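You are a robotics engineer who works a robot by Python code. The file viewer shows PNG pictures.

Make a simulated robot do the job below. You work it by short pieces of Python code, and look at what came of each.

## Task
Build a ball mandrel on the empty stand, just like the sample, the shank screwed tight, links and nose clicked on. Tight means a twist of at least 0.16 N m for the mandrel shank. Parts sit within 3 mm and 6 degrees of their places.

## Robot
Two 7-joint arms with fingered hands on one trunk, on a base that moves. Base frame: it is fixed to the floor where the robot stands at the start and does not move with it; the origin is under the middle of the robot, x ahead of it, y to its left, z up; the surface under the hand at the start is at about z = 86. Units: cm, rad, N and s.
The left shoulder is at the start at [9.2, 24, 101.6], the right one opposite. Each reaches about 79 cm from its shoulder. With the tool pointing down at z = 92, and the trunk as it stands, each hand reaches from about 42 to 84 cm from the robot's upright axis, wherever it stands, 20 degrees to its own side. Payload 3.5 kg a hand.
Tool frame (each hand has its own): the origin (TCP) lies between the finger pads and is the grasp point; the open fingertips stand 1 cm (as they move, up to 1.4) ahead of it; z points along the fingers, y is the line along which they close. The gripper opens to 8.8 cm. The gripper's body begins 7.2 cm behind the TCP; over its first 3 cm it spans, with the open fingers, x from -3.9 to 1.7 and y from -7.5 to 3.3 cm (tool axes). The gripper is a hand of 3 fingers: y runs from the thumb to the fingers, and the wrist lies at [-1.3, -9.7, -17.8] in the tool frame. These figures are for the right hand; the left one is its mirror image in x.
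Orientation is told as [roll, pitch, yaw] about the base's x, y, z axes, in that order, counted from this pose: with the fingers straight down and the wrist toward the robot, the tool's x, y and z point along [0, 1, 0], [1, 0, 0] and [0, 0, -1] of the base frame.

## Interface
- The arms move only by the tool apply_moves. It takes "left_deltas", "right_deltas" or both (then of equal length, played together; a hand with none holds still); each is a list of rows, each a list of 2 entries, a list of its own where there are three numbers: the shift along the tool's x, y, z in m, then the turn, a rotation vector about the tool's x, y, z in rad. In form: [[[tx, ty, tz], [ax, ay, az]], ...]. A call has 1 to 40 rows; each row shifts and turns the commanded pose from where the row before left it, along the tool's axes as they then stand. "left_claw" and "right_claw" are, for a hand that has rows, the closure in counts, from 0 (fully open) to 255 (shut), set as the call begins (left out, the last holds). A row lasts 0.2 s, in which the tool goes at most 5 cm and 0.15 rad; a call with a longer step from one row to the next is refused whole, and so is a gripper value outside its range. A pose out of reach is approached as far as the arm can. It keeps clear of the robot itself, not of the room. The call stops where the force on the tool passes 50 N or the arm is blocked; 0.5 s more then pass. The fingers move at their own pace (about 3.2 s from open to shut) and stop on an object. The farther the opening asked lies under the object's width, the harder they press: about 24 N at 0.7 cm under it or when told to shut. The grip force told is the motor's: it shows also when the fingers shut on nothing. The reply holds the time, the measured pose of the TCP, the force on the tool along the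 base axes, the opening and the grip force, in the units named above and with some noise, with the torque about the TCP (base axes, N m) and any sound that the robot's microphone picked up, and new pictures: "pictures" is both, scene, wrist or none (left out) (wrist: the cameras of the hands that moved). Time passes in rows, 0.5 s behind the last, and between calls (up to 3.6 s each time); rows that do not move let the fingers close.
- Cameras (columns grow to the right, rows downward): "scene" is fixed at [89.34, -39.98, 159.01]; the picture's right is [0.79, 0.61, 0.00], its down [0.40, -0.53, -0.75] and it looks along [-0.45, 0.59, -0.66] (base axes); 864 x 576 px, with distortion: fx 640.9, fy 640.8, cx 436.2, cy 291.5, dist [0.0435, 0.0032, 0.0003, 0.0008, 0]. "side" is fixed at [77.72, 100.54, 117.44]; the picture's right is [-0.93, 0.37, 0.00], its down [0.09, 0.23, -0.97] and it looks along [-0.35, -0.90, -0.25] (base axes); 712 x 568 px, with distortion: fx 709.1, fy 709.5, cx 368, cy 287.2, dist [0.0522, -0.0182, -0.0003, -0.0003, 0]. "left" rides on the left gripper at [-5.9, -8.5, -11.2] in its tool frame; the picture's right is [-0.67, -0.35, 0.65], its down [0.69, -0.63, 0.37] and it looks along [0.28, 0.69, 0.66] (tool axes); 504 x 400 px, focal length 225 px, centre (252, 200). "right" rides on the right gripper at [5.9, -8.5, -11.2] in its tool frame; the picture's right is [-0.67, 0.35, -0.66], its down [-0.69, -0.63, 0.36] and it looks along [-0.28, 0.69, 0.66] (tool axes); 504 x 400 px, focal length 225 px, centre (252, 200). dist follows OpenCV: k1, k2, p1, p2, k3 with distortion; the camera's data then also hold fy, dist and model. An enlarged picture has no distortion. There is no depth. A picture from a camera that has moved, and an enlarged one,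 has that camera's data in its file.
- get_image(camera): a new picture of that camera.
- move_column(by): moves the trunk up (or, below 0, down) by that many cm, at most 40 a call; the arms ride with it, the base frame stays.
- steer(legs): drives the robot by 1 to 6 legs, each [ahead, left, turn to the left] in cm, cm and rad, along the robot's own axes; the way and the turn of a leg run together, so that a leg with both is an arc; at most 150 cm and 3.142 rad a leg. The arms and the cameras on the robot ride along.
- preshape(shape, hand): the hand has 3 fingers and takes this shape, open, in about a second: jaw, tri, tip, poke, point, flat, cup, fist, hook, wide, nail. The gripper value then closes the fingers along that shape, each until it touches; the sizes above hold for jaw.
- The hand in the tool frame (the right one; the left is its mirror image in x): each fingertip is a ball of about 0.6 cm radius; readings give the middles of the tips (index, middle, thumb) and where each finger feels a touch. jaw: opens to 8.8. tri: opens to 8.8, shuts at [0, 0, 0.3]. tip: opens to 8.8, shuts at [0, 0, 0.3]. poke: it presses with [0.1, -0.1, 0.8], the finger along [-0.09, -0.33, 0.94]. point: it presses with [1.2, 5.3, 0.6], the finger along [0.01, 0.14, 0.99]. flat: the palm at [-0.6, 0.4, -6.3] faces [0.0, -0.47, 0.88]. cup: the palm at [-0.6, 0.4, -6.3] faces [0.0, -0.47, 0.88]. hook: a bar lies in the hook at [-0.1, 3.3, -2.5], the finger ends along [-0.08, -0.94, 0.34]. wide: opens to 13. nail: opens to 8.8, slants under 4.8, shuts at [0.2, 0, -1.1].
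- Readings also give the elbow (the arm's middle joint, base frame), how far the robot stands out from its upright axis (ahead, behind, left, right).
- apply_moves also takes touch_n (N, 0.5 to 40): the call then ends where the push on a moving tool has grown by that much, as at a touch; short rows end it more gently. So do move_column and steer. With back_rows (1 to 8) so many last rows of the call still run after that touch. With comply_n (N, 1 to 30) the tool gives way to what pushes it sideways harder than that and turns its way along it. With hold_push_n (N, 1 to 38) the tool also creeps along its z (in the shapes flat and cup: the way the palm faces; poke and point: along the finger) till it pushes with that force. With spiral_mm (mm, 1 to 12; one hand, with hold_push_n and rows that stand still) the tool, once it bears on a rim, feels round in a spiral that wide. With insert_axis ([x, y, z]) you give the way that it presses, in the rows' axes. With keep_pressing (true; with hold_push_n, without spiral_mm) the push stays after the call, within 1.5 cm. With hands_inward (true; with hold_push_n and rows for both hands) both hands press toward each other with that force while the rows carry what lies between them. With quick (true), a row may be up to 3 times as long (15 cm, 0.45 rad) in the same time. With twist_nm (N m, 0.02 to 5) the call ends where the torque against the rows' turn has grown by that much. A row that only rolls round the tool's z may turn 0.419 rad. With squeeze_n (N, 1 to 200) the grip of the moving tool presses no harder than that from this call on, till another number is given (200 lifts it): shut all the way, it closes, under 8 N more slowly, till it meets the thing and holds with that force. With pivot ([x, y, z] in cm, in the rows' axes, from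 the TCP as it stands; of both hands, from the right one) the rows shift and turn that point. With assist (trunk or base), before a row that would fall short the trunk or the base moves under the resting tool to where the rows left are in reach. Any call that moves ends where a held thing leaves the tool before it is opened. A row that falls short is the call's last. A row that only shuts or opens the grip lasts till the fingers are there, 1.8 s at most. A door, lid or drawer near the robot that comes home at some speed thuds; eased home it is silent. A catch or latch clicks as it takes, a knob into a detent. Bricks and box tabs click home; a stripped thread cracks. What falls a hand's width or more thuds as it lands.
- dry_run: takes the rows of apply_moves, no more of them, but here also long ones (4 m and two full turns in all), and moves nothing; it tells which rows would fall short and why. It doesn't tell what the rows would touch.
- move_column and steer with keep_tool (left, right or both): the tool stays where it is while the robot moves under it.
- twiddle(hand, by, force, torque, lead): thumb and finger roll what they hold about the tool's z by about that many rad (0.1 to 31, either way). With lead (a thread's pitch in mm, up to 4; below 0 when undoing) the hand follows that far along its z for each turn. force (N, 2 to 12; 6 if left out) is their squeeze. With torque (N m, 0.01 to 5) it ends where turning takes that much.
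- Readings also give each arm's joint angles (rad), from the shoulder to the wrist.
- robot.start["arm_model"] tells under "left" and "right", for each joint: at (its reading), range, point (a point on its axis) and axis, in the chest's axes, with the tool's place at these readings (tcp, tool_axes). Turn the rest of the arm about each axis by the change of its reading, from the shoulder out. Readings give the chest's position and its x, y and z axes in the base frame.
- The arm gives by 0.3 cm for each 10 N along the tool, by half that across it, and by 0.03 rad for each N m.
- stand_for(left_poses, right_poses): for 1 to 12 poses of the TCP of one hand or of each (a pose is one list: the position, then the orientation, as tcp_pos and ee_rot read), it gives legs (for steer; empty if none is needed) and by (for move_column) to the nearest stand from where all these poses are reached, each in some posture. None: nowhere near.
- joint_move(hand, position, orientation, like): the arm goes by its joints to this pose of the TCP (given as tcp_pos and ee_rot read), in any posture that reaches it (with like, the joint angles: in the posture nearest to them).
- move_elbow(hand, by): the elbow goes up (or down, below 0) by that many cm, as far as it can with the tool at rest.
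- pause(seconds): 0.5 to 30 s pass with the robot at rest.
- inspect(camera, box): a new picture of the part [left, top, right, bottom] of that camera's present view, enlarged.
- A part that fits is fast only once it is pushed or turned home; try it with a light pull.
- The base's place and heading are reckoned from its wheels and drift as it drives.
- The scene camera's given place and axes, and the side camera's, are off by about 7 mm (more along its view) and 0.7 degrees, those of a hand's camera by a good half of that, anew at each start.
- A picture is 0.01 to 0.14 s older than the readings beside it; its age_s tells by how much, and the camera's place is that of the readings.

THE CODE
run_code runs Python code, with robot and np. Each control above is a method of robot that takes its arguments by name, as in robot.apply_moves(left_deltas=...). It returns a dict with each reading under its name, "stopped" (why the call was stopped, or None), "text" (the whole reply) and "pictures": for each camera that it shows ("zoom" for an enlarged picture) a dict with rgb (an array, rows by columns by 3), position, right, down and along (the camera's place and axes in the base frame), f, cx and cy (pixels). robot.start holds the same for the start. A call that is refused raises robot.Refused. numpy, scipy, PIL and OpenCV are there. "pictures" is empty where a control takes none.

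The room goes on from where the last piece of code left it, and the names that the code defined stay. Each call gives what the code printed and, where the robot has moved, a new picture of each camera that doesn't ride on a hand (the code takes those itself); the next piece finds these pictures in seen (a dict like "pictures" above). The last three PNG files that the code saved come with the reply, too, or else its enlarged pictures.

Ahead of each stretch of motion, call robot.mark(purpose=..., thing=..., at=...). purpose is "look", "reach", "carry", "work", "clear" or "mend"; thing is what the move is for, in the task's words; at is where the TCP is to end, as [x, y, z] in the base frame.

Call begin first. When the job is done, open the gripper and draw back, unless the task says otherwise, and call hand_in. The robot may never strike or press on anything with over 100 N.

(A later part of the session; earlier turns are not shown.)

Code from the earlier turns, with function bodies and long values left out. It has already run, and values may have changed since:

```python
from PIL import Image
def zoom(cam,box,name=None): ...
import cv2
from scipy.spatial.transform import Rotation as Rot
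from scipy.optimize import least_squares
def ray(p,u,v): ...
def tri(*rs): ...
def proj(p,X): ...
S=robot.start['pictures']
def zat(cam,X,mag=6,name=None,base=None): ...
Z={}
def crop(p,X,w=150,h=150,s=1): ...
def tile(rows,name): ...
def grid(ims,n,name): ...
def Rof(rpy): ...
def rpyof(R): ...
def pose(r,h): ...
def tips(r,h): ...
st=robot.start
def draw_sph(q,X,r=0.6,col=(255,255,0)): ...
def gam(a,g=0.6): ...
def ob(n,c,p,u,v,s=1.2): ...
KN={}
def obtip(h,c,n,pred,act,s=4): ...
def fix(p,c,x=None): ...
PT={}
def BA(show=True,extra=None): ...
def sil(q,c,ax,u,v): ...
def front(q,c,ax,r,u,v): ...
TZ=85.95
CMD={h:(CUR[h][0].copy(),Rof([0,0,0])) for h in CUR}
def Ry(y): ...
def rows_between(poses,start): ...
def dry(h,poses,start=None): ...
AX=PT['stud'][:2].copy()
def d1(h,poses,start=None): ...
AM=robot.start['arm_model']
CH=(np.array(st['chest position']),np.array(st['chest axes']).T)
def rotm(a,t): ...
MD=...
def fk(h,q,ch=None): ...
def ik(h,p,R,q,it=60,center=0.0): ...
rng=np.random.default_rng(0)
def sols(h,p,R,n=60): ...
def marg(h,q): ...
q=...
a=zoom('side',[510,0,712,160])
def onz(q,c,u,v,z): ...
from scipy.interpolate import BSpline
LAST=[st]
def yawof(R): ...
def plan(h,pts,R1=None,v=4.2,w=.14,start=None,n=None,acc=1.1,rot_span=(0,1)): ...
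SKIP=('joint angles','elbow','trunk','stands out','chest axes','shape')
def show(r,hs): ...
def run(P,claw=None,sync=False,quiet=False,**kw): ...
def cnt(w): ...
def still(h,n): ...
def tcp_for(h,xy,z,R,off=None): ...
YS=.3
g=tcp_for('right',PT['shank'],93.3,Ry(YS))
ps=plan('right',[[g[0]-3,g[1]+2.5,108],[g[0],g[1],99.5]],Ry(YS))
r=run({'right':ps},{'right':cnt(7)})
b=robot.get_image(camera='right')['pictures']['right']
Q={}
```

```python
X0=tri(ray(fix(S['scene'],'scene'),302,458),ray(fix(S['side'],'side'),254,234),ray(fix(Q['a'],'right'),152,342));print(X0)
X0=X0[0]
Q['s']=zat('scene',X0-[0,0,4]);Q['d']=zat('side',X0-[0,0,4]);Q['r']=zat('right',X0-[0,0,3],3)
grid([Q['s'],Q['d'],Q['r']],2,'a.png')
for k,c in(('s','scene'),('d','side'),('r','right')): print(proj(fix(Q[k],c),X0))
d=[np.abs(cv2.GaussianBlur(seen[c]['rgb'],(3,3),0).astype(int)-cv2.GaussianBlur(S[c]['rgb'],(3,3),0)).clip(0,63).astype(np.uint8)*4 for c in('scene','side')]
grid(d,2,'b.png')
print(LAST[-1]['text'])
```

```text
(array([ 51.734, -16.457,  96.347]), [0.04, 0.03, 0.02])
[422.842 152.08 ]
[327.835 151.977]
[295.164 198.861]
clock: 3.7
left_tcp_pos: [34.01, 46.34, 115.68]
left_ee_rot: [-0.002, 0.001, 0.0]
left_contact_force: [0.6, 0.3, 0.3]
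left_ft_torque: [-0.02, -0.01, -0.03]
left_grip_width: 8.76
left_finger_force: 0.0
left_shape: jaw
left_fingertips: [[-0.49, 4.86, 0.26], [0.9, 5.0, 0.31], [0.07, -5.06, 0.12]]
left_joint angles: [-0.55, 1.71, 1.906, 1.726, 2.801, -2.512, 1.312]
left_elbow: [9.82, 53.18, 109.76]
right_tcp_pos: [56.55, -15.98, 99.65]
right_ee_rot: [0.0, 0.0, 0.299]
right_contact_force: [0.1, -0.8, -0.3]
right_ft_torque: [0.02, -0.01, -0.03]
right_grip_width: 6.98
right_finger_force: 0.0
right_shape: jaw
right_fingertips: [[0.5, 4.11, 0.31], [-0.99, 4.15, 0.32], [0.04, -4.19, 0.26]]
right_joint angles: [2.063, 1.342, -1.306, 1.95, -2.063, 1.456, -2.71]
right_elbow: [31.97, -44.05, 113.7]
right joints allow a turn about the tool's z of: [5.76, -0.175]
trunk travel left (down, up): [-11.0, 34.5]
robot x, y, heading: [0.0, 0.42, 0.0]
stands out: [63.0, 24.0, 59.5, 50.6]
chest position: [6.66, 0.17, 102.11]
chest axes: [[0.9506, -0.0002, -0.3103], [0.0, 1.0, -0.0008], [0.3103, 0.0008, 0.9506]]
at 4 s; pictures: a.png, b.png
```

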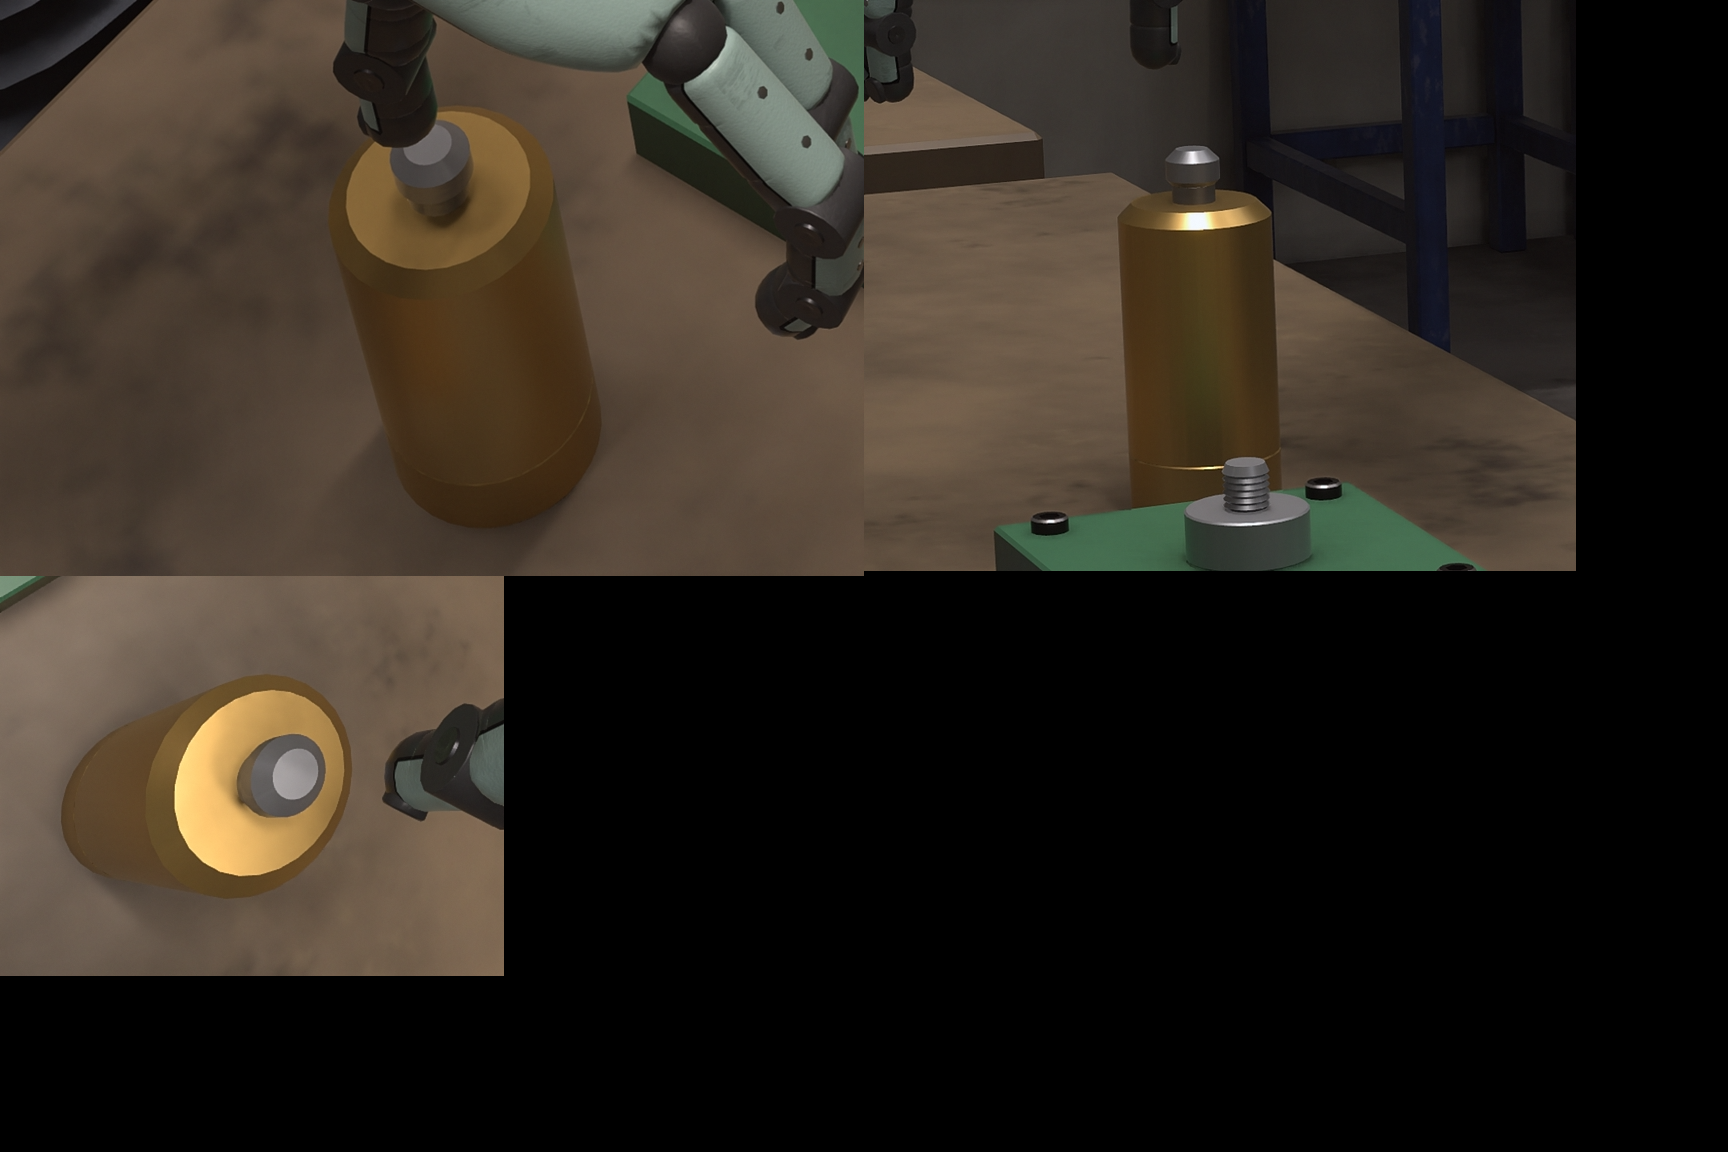

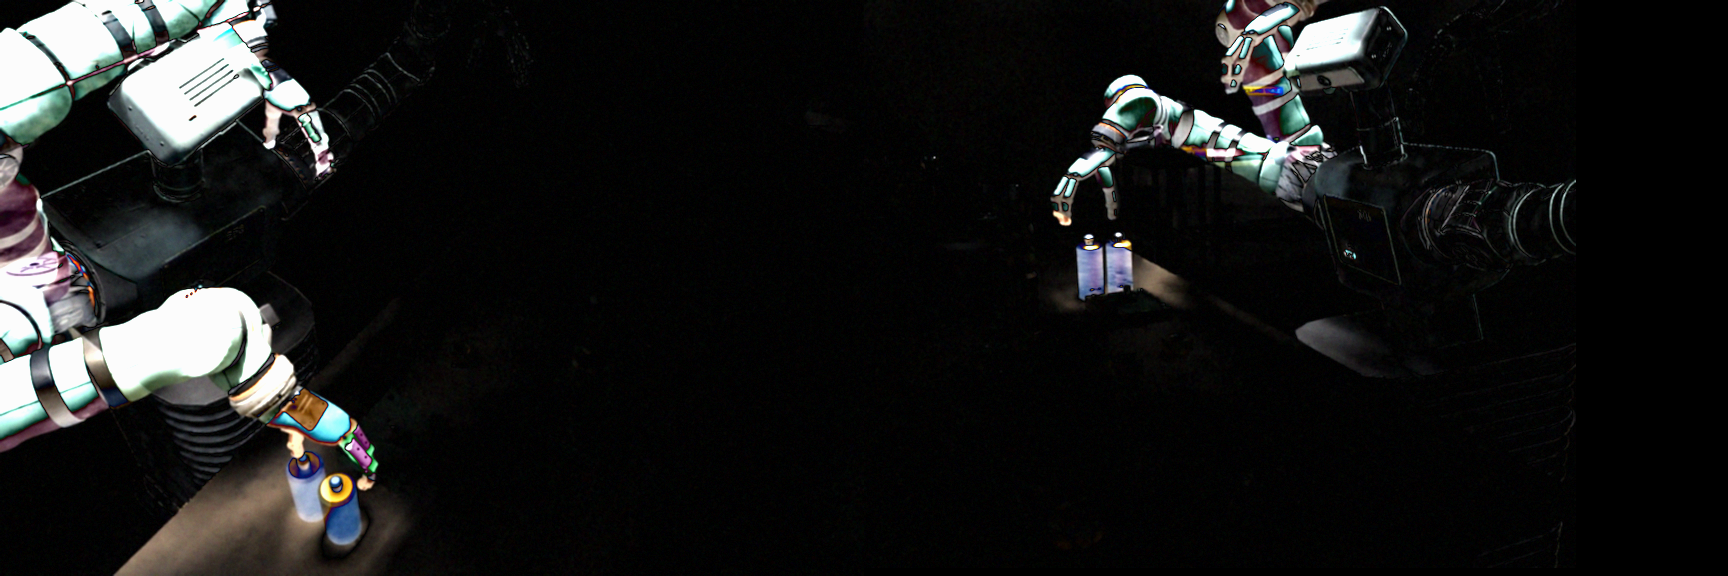

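```python
ob('shank2','scene',Q['s'],428,144);ob('shank2','side',Q['d'],328,149);ob('shank2','right',Q['r'],295,198,2.5)
for n,u,v in(('stud',183,164),('s1',405,279),('s4',202,33)): ob(n,'right',Q['b'],u,v,2.5)
KN['rth1']=tips(LAST[-1],'right')[2];ob('rth1','scene',Q['s'],402,112,4);ob('rth1','side',Q['d'],291,45,3)
BA()
CMD['right']=(pose(LAST[-1],'right')[0],CMD['right'][1])
g=tcp_for('right',PT['shank2'],93.3,Ry(YS))
ps=plan('right',[[g[0],g[1],99.8],[g[0],g[1],97.5],g],Ry(YS),v=2,acc=.9);print(np.array([p for p,_ in ps]),d1('right',ps))
robot.mark(purpose='reach',thing='mandrel shank',at=g.tolist())
r=run({'right':ps})
b=robot.get_image(camera='right')['pictures']['right']
Q['s']=zat('scene',g-[0,0,1],5);Q['d']=zat('side',g-[0,0,1],5)
grid([Q['s'],Q['d'],b],2,'a.png')
for k,c in(('s','scene'),('d','side')): print(proj(fix(Q[k],c),PT['shank2']))
```

```text
scene [ 0.159 -0.718 -0.396 -0.01  -0.009 -0.01 ]
side [-0.036 -0.473 -0.125 -0.003  0.006  0.003]
left [ 0.101 -0.323 -0.363 -0.001 -0.     0.001]
right [ 0.016  0.06   0.285  0.005  0.007 -0.   ]
ball1 [51.346 15.016 87.779] [0.045 0.047 0.05 ]
ball2 [59.454 19.967 87.788] [0.049 0.05  0.051]
ball3 [70.88  51.584 87.775] [0.07  0.077 0.055]
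black [57.955 54.188 90.332] [0.064 0.07  0.052]
blue [43.517 42.494 90.338] [0.051 0.051 0.049]
nose [63.264 44.532 88.39 ] [0.061 0.067 0.054]
red [73.231 35.423 90.329] [0.062 0.067 0.053]
s1 [57.851 -7.751 88.514] [0.051 0.052 0.053]
s2 [50.285 -8.5   88.53 ] [0.052 0.054 0.052]
s3 [49.351  1.058 88.529] [0.049 0.051 0.052]
s4 [56.907  1.791 88.52 ] [0.049 0.051 0.052]
samp [ 70.866  15.386 109.537] [0.054 0.059 0.049]
shank [ 56.661 -16.076  96.504] [0.055 0.059 0.06 ]
shank2 [ 51.716 -16.342  96.485] [0.049 0.048 0.053]
stud [53.576 -3.293 90.674] [0.048 0.049 0.054]
rms 0.5667518388084948 [('red', 'left', array([-1.3, -1.9])), ('nose', 'left', array([1.4, 2.2]))]
[[ 56.072 -16.006  99.662]
 [ 54.799 -16.076  99.658]
 [ 53.038 -16.173  99.501]
 [ 51.687 -16.247  98.598]
 [ 51.687 -16.247  96.826]
 [ 51.687 -16.247  95.054]
 [ 51.687 -16.247  93.778]
 [ 51.687 -16.247  93.3  ]] every row is in reach
stopped: None
   clock: 5.7
   right_tcp_pos: [51.78, -16.21, 93.19]
   right_ee_rot: [0.0, 0.0, 0.299]
   right_contact_force: [-0.8, 0.5, 0.7]
   right_ft_torque: [-0.01, 0.0, 0.02]
   right_grip_width: 6.98
   right_finger_force: 0.1
   right_fingertips: [[0.5, 4.11, 0.31], [-0.99, 4.15, 0.32], [0.04, -4.19, 0.26]]
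   right joints allow a turn about the tool's z of: [6.109, -0.349]
   robot x, y, heading: [0.0, 0.42, 0.0]
   chest position: [6.64, 0.17, 102.13]
[423.292 175.755]
[329.824 168.337]
at 6 s; pictures: scene, side, a.png
```

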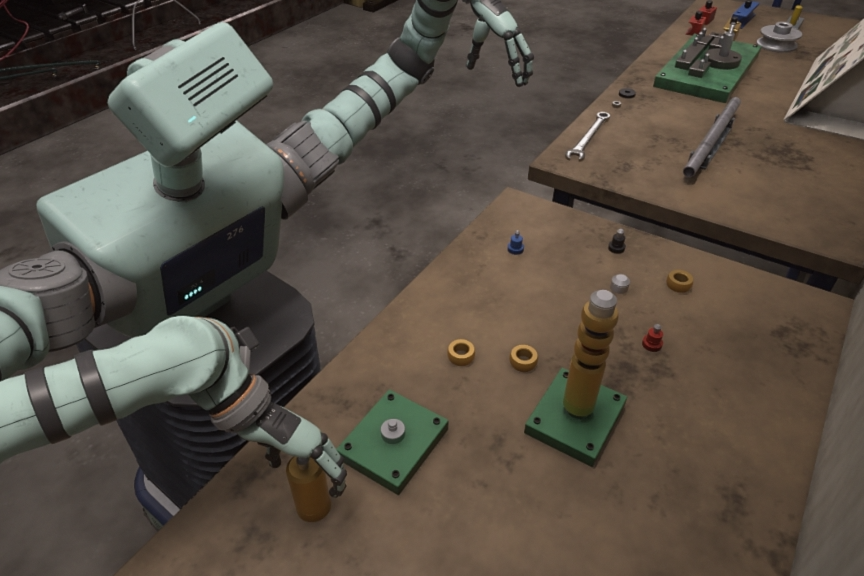

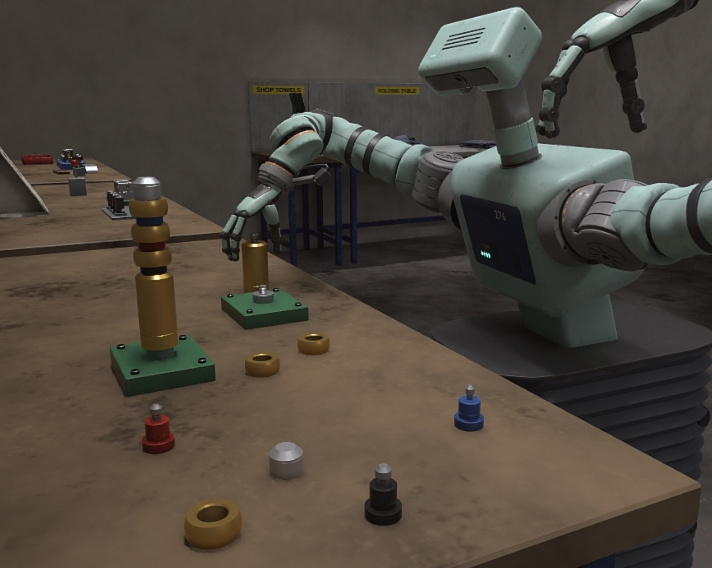

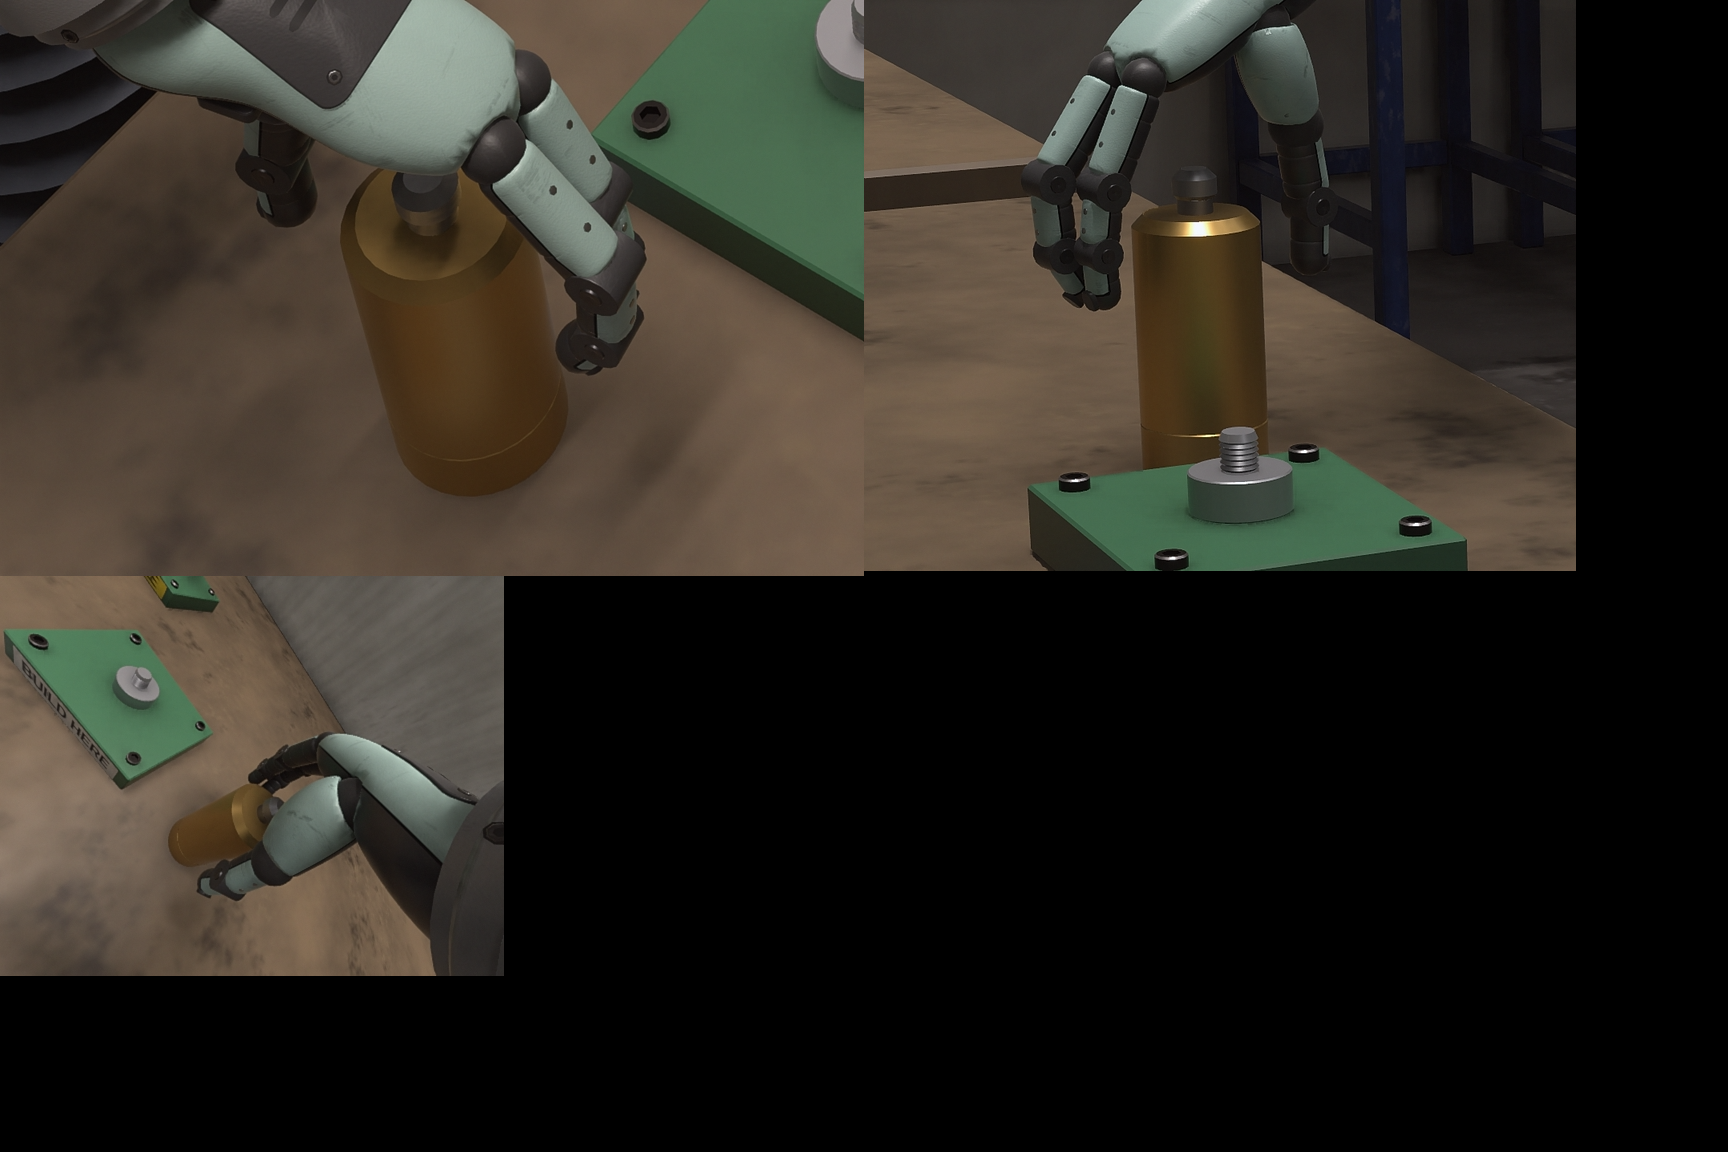

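```python
CMD['right']=(CMD['right'][0]+[0.11,0.025,-0.13],CMD['right'][1])
r=run({'right':still('right',1)},{'right':255},squeeze_n=14)
# ---- silhouette model fitting for solids of revolution
from scipy.ndimage import map_coordinates, gaussian_filter
def basis(a):
    a=a/np.linalg.norm(a);e1=np.cross([0,1,0],a);e1/=np.linalg.norm(e1);return e1,np.cross(a,e1),a
def axis_of(x): return np.array([x[3],x[4],1.])/np.linalg.norm([x[3],x[4],1.])
def circ(x,r,h,t):
    e1,e2,a=basis(axis_of(x));return x[:3]+h*a+r*(np.outer(np.cos(t),e1)+np.outer(np.sin(t),e2))
def link(rs): return [(1.5,0),(1.5,.87),(1.1,.92),(1.1,2.72),(.93,2.9),(rs,3.5),(rs,4.03),(rs-.3,4.4)]
PROF={'shank':[(2.14,0),(2.14,1.7),(2.14,8.6),(1.74,9),(.75,9.6),(.75,10.15),(.45,10.52)],'black':link(.65),'red':link(.55),'blue':link(.45),
 'ball':[(1.94,0),(2.14,.9),(1.94,1.8),(1.25,1.8)],'nose':[(1.5,0),(1.5,1.6),(1.5,1.8),(.9,2.42)],'stand':[(1.6,0),(1.6,1.25),(.57,1.25),(.5,2.47)]}
def over(q,c,items,g=.75):
    im=gam(q['rgb'],g).copy();f=fix(q,c);t=np.linspace(0,2*np.pi,72,endpoint=False)
    for n,x in items:
        x=np.r_[x,0,0][:5]
        for r_,h in PROF[n]:
            for u,v in proj(f,circ(x,r_,h,t)):
                if 0<=u<im.shape[1]-1 and 0<=v<im.shape[0]-1: im[int(round(v)),int(round(u))]=(0,255,255)
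    return im
xs=np.r_[PT['shank2'][:2],TZ+.02,0,0]
Q['s']=zat('scene',xs[:3]+[0,0,5],5);Q['d']=zat('side',xs[:3]+[0,0,5],6);Q['r']=zat('right',xs[:3]+[0,0,5],3)
grid([over(Q[k],c,[('shank',xs)]) for k,c in(('s','scene'),('d','side'),('r','right'))],2,'a.png')
```

```text
stopped: None
   clock: 8.0
   right_tcp_pos: [51.84, -16.17, 93.27]
   right_ee_rot: [0.0, 0.0, 0.3]
   right_contact_force: [1.5, 0.4, 0.0]
   right_mean force: [0.55, 0.24, 0.07]
   right_ft_torque: [0.02, -0.05, 0.0]
   right_grip_width: 3.65
   right_finger_force: 9.4
   right_fingertips: [[0.46, 2.4, 0.25], [-0.95, 2.45, 0.24], [-0.02, -2.49, 0.21]]
   right_touch: [[0.4, 2.15, 0.36], [-0.89, 2.07, 0.35], [0.03, -2.04, 0.17]]
   right joints allow a turn about the tool's z of: [6.109, -0.349]
   robot x, y, heading: [0.0, 0.42, 0.0]
   chest position: [6.67, 0.18, 102.12]
at 8 s; pictures: scene, side, a.png
```

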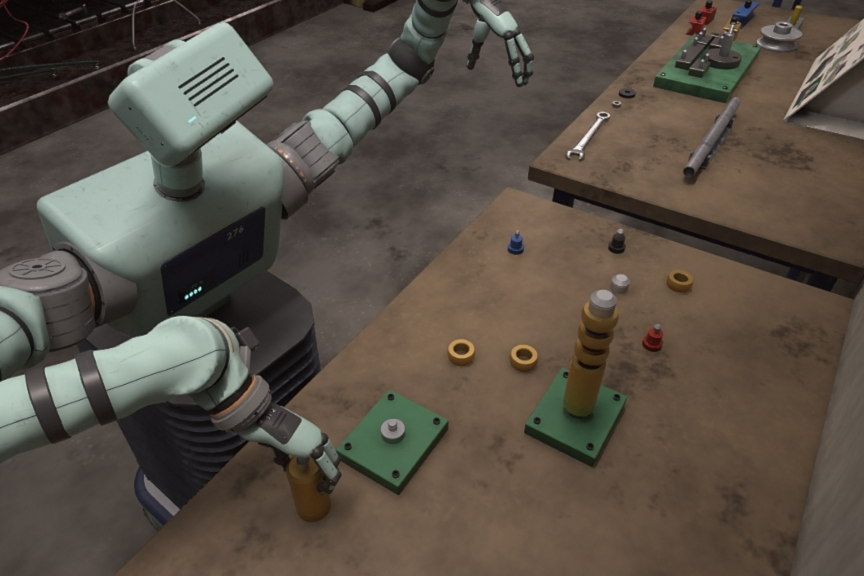

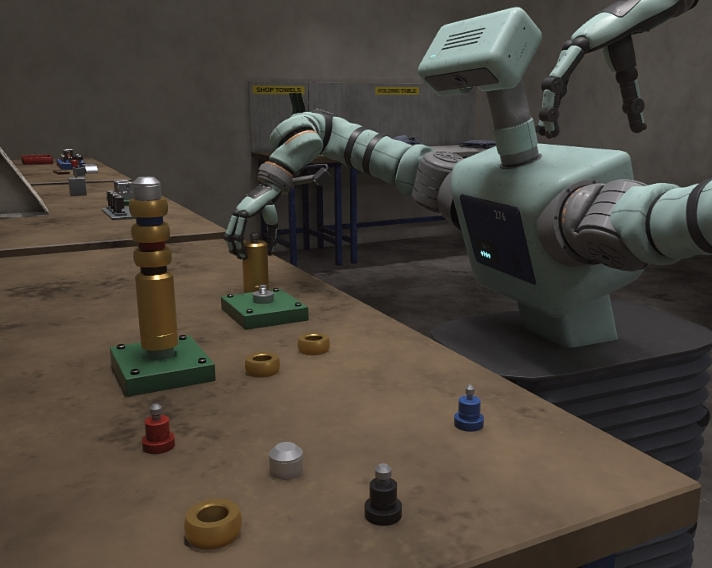

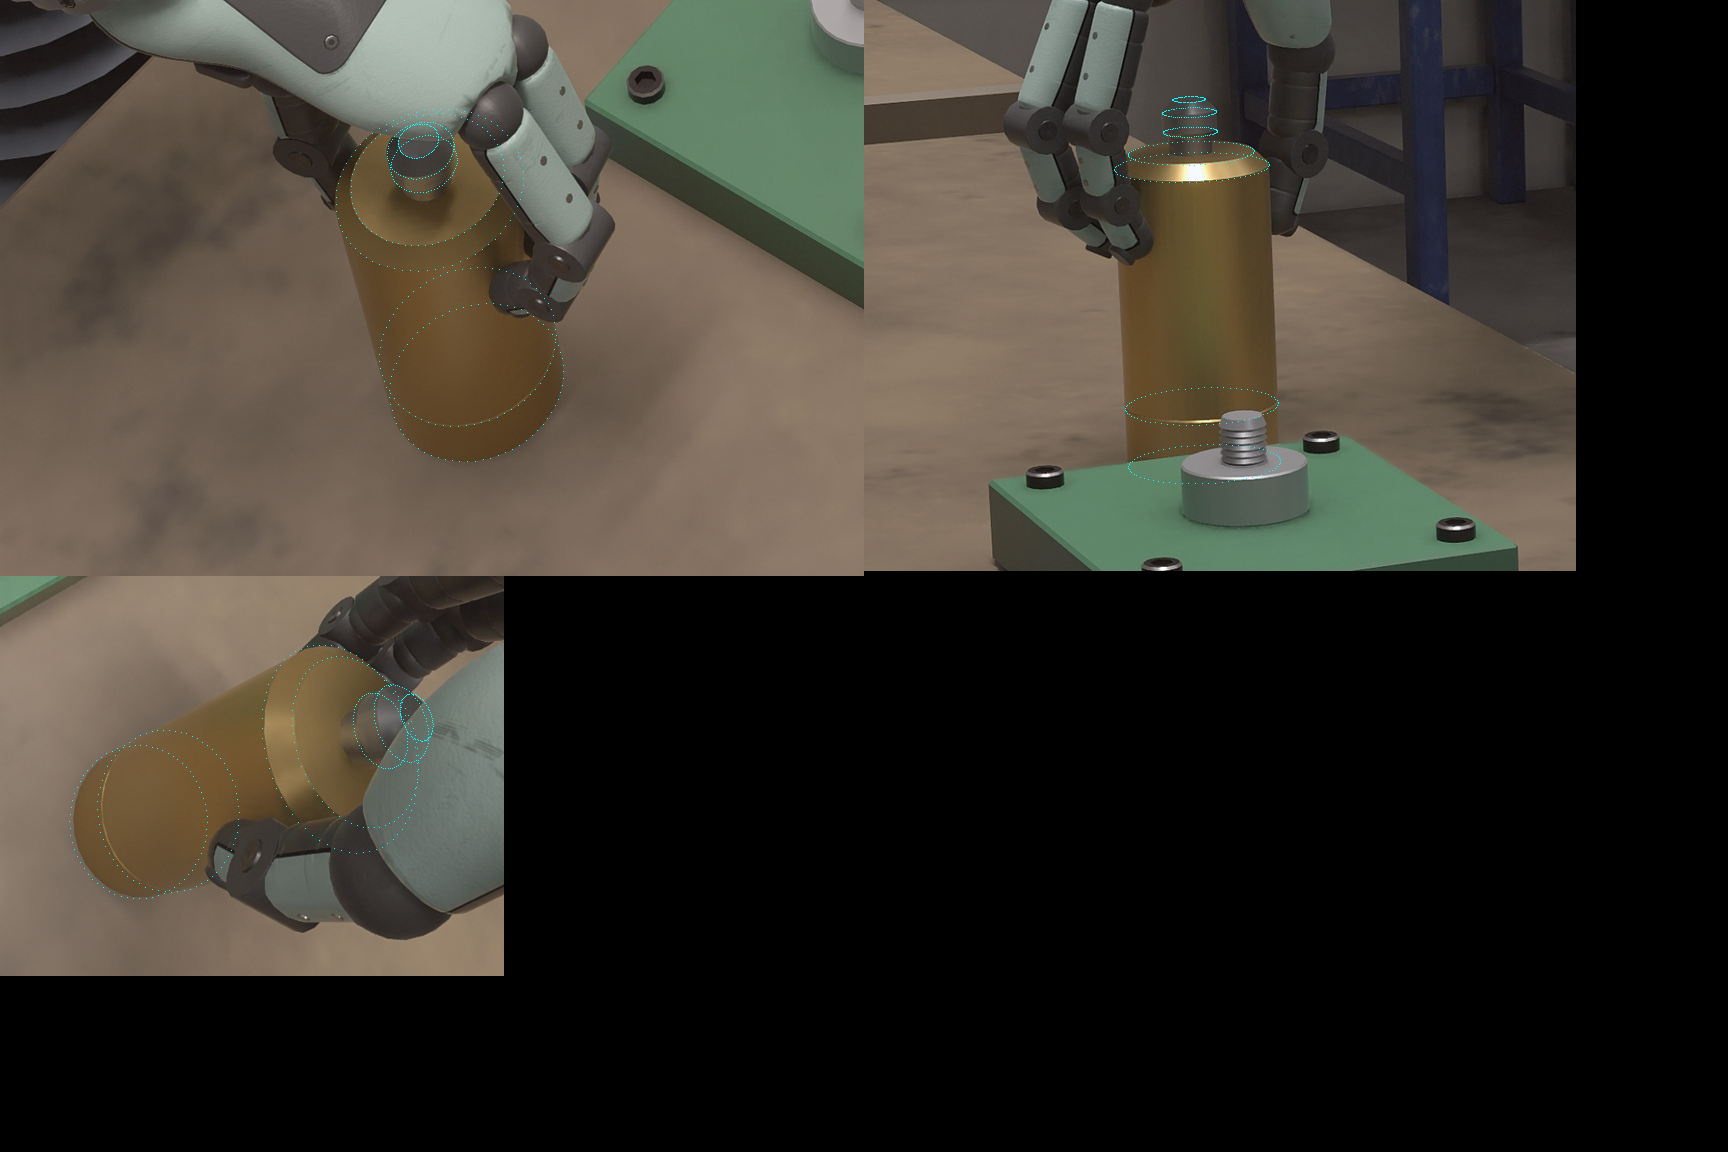

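```python
p,R=pose(LAST[-1],'right')
offS=R.T@(xs[:3]-p);print('shank bottom in tool',offS)
Y1=.7
tgt=np.r_[PT['stud'][:2],91.3]-Ry(Y1)@offS
c=CMD['right'][0]
ps=plan('right',[[c[0],c[1],100.3],[tgt[0],tgt[1],100.3],tgt],Ry(Y1),v=3,acc=.9,rot_span=(.1,.9));print(len(ps),d1('right',ps))
robot.mark(purpose='carry',thing='mandrel shank',at=(tgt-[0,0,1.1]).tolist())
r=run({'right':ps})
def edgefit(views,n,x0,circs,sils,rng_=(8,4,2.5),tilt=True,verbose=True):
    """views: [(pic,cam)], circs: [(r,h,part)] part: 'front'|'all'; sils: [(r,h0,h1)]"""
    x=np.r_[x0,0,0][:5].astype(float);V=[(fix(q,c),gaussian_filter(gam(q['rgb'],.7).astype(float),(1,1,0))) for q,c in views]
    def model(x,f):
        e1,e2,a=basis(axis_of(x));d=f['position']-x[:3];t0=np.arctan2(d@e2,d@e1);D=np.hypot(d@e1,d@e2);P=[];T=[]
        for r_,h,part in circs:
            t=t0+(np.linspace(-1.35,1.35,24) if part=='front' else np.linspace(-np.pi,np.pi,48,endpoint=False))
            P.append(proj(f,circ(x,r_,h,t)));T.append(proj(f,circ(x,r_,h,t+.01))-P[-1])
        for r_,h0,h1 in sils:
            for sg in(-1,1):
                t=np.array([t0+sg*np.arccos(r_/D)]);X=np.vstack([circ(x,r_,h,t) for h in np.linspace(h0,h1,max(4,min(20,int((h1-h0)*8))))])
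                P.append(proj(f,X));T.append(proj(f,X+a*.01)-P[-1])
        P=np.vstack(P);T=np.vstack(T);N=np.stack([-T[:,1],T[:,0]],1);return P,N/np.linalg.norm(N,axis=1)[:,None]
    for W in rng_:
        E=[]
        for f,im in V:
            P,N=model(x,f);s=np.arange(-W-1,W+1.01,.25);G=P[:,None]+s[None,:,None]*N[:,None]-.5
            pr=np.stack([map_coordinates(im[...,k],[G[...,1],G[...,0]],order=1,mode='nearest') for k in range(3)],-1)
            g=np.linalg.norm(pr[:,8:]-pr[:,:-8],axis=-1);ss=s[4:-4];j=(g*np.exp(-.5*(ss/W)**2)).argmax(1)
            ok=(g[np.arange(len(j)),j]>5)&(j>0)&(j<len(ss)-1)&(P>3).all(1)&(P[:,0]<im.shape[1]-3)&(P[:,1]<im.shape[0]-3)
            E.append((P+ss[j][:,None]*N,N,ok))
        def res(y):
            return np.concatenate([(((model(y,f)[0]-e)*N).sum(1))[ok] for(f,_),(e,N,ok) in zip(V,E)]+[y[3:]/(0.1 if tilt else 1e-5)])
        so=least_squares(res,x,loss='cauchy',f_scale=max(.8,W/4),x_scale=[1,1,1,.2,.2]);x=so.x
    if verbose: print(n,'fit',x,'inliers',int((np.abs(so.fun)<1.2).sum()),'of',sum(len(e[2]) for e in E),'med %.2f'%np.median(np.abs(so.fun)))
    return x
EG={'shank':([(2.14,0,'front'),(2.14,8.6,'front'),(1.74,9,'front')],[(2.14,.2,8.4)]),
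    'stand':([(1.6,1.25,'all'),(1.6,0,'front')],[(1.6,.1,1.1)])}
def look(X,h,ms=6,md=6,mh=3):
    return [(zat('scene',X,ms),'scene'),(zat('side',X,md),'side')]+([(zat(h,X,mh),h)] if h else [])
xst=edgefit([(Z['stud',c],c) for c in('scene','side','right')],'stand',PT['stud']-[0,0,2.47],*EG['stand'],tilt=False)
p,R=pose(r,'right');x0=p+R@offS
V=look(x0+[0,0,3],'right',4.5,6,2.5)
xs=edgefit(V,'shank',x0,*EG['shank']);print(x0)
grid([over(q,c,[('shank',xs),('stand',xst)]) for q,c in V],2,'a.png')
```

```text
shank bottom in tool [-0.128 -0.169  7.3  ]
10 every row is in reach
stopped: stopped in row 5 (right hand): the held thing left the tool; the commanded pose is now the measured one
   clock: 9.3
   right_tcp_pos: [52.21, -12.79, 99.8]
   right_ee_rot: [-0.002, 0.005, 0.462]
   right_contact_force: [0.4, -0.7, -0.2]
   right_ft_torque: [0.0, 0.01, 0.0]
   right_grip_width: 1.6
   right_finger_force: 0.0
   right_fingertips: [[0.45, 1.22, 0.16], [-0.88, 1.28, 0.29], [0.13, -0.99, 0.12]]
   right joints allow a turn about the tool's z of: [6.283, -0.175]
   robot x, y, heading: [0.0, 0.42, 0.0]
   chest position: [6.66, 0.12, 102.02]
   stopped in row 5 (right hand): the held thing left the tool; the commanded pose is now the measured one
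stand fit [53.61  -3.381 88.187  0.     0.   ] inliers 204 of 264 med 0.70
shank fit [ 52.151 -13.259  92.421  -0.008   0.014] inliers 46 of 336 med 0.88
[ 52.09  -13.009  92.501]
at 10 s; pictures: scene, side, a.png
```

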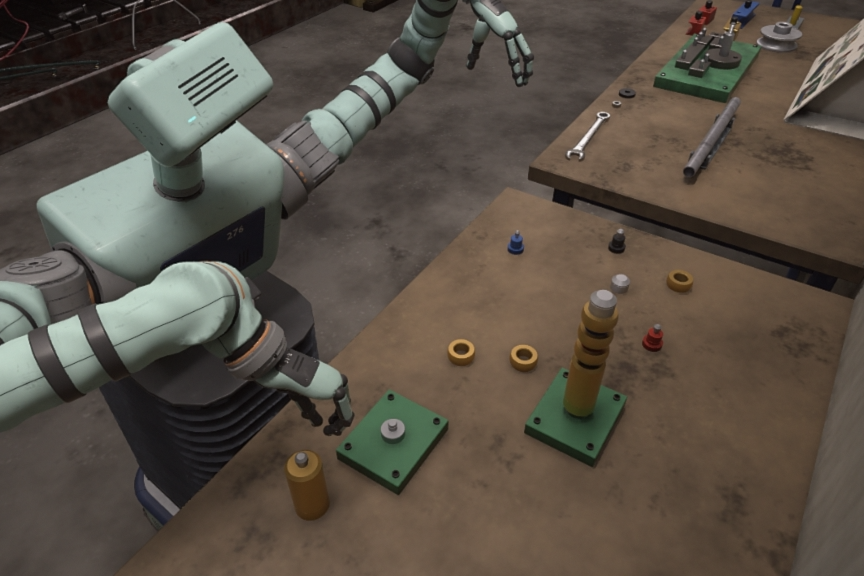

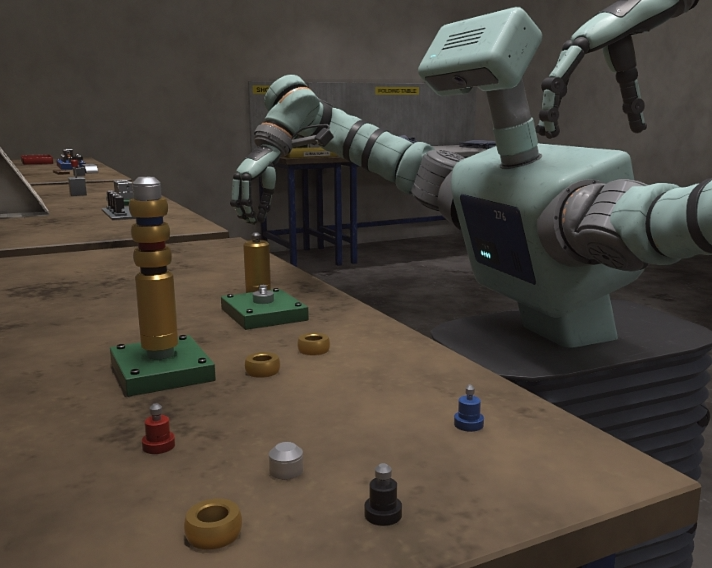

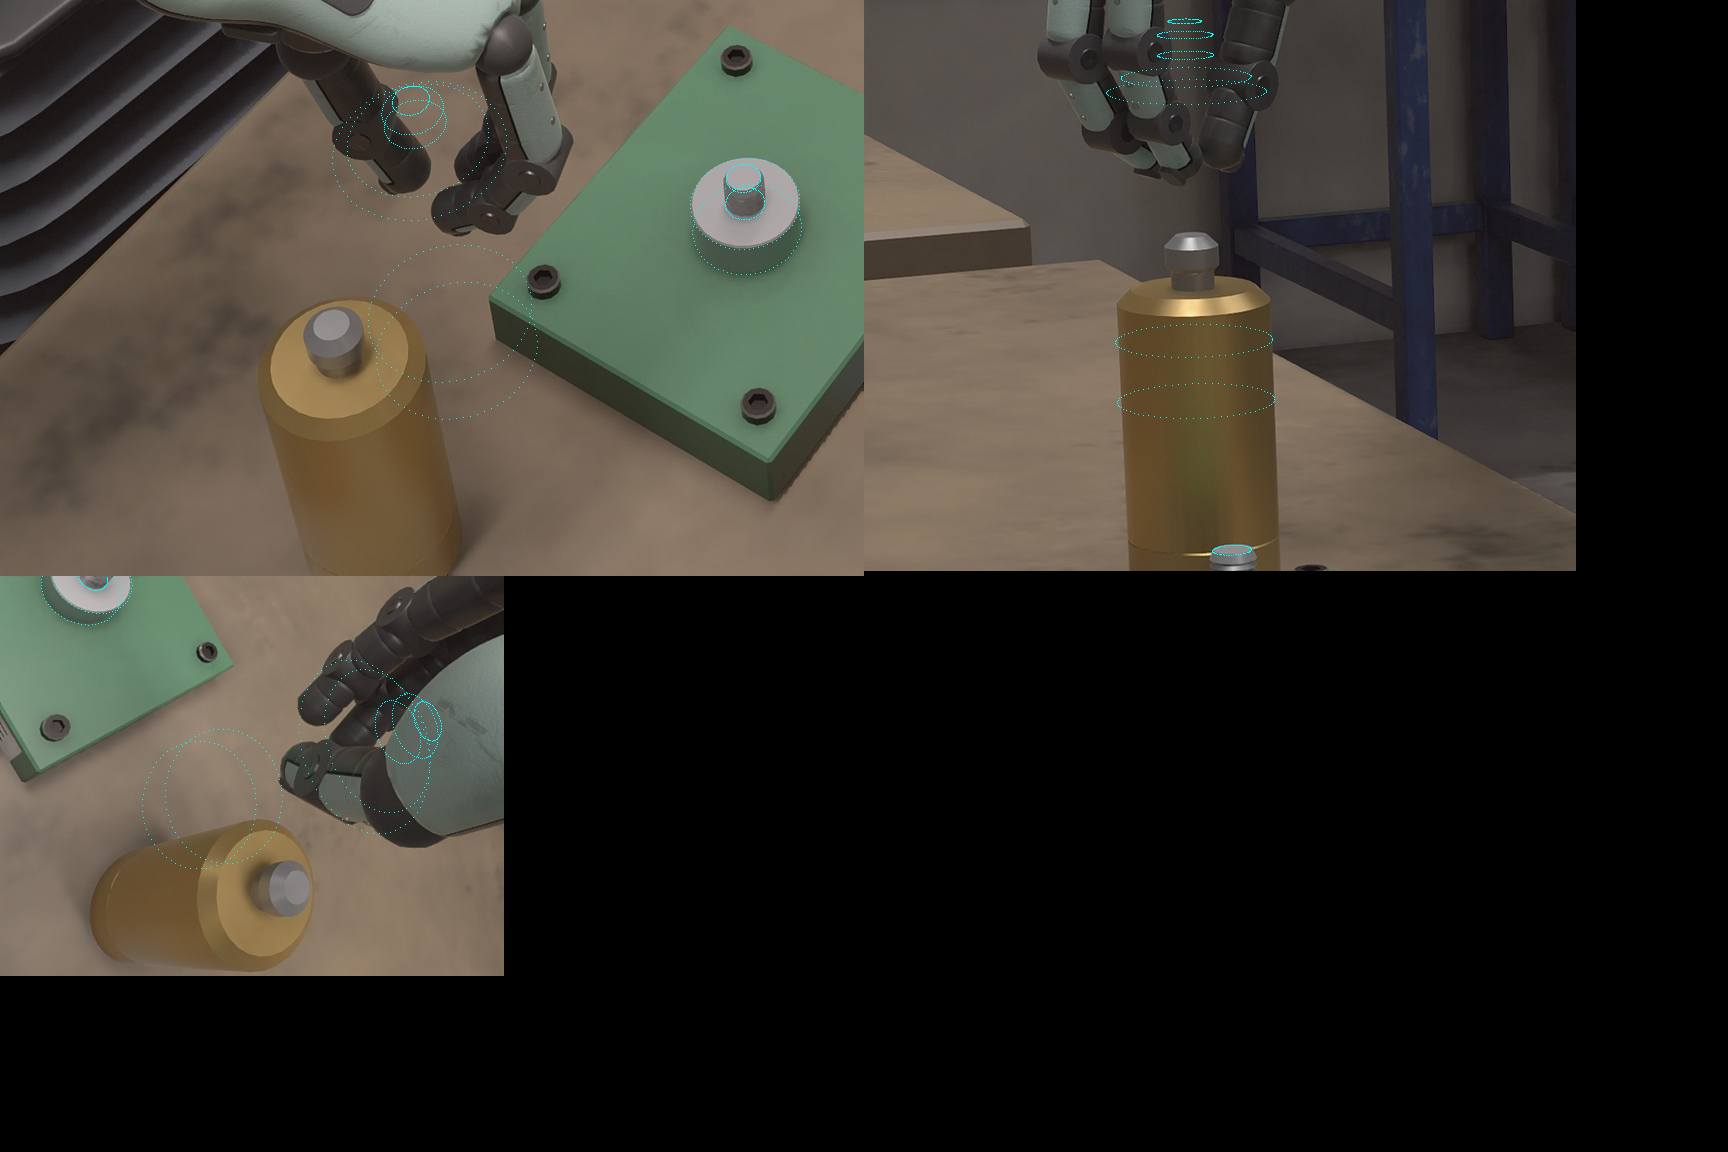

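```python
X0,e=tri(ray(fix(V[0][0],'scene'),331,325),ray(fix(V[1][0],'side'),327,236),ray(fix(V[2][0],'right'),296,311));print(X0,e)
xs=edgefit(V,'shank',np.r_[X0[:2],TZ],*EG['shank'])
g=tcp_for('right',X0,92.3,Ry(YS),np.array([-.1,-.05,0]))
ps=plan('right',[[g[0],g[1],99.3],[g[0],g[1],96.5],g],Ry(YS),v=1.0,acc=.5);print(np.array([p for p,_ in ps]),d1('right',ps))
robot.mark(purpose='mend',thing='mandrel shank',at=g.tolist())
r=run({'right':ps},{'right':cnt(6.6)})
V=look(np.r_[X0[:2],91],'right',5,6,3)
xs=edgefit(V,'shank',np.r_[X0[:2],TZ],*EG['shank'])
if np.linalg.norm(xs[:2]-X0[:2])<.15:
    r=run({'right':still('right',3)},{'right':255},squeeze_n=200)
    V=look(np.r_[X0[:2],91],'right',5,6,3)
    xs=edgefit(V,'shank',xs,*EG['shank'])
grid([over(q,c,[('shank',xs)]) for q,c in V],2,'a.png')
```

```text
[ 51.401 -16.303  96.467] [0.03, 0.01, 0.02]
shank fit [ 51.407 -16.331  85.987   0.001   0.001] inliers 268 of 336 med 0.26
[[ 52.145 -13.07   99.756]
 [ 51.973 -13.811  99.613]
 [ 51.762 -14.719  99.353]
 [ 51.565 -15.567  98.936]
 [ 51.429 -16.151  98.201]
 [ 51.42  -16.193  97.237]
 [ 51.42  -16.193  96.269]
 [ 51.42  -16.193  95.301]
 [ 51.42  -16.193  94.333]
 [ 51.42  -16.193  93.365]
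 [ 51.42  -16.193  92.59 ]
 [ 51.42  -16.193  92.3  ]] every row is in reach
stopped: None
   clock: 12.5
   right_tcp_pos: [51.36, -16.15, 92.27]
   right_ee_rot: [0.001, 0.0, 0.304]
   right_contact_force: [0.7, 0.2, 0.2]
   right_ft_torque: [0.0, 0.0, 0.01]
   right_grip_width: 6.69
   right_finger_force: 0.0
   right_fingertips: [[0.53, 3.91, 0.44], [-0.92, 3.92, 0.27], [-0.01, -4.04, 0.29]]
   right joints allow a turn about the tool's z of: [6.109, -0.349]
   robot x, y, heading: [0.0, 0.42, 0.0]
   chest position: [6.54, -0.02, 102.03]
shank fit [ 51.412 -16.35   85.992   0.      0.001] inliers 198 of 336 med 0.40
stopped: None
   clock: 15.1
   right_tcp_pos: [51.37, -16.15, 92.25]
   right_ee_rot: [0.001, 0.0, 0.302]
   right_contact_force: [-0.2, 1.1, 0.2]
   right_mean force: [0.48, 0.22, 0.12]
   right_ft_torque: [0.01, -0.01, -0.04]
   right_grip_width: 3.25
   right_finger_force: 23.7
   right_fingertips: [[0.62, 2.39, 0.26], [-0.92, 2.37, 0.24], [0.12, -2.47, 0.2]]
   right_touch: [[0.63, 2.04, 0.31], [-0.9, 2.08, 0.32], [-0.01, -2.03, 0.19]]
   right joints allow a turn about the tool's z of: [6.109, -0.349]
   robot x, y, heading: [0.0, 0.42, 0.0]
   chest position: [6.55, -0.02, 102.03]
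shank fit [ 51.408 -16.352  85.992   0.001   0.001] inliers 176 of 336 med 0.32
at 15 s; pictures: scene, side, a.png
```

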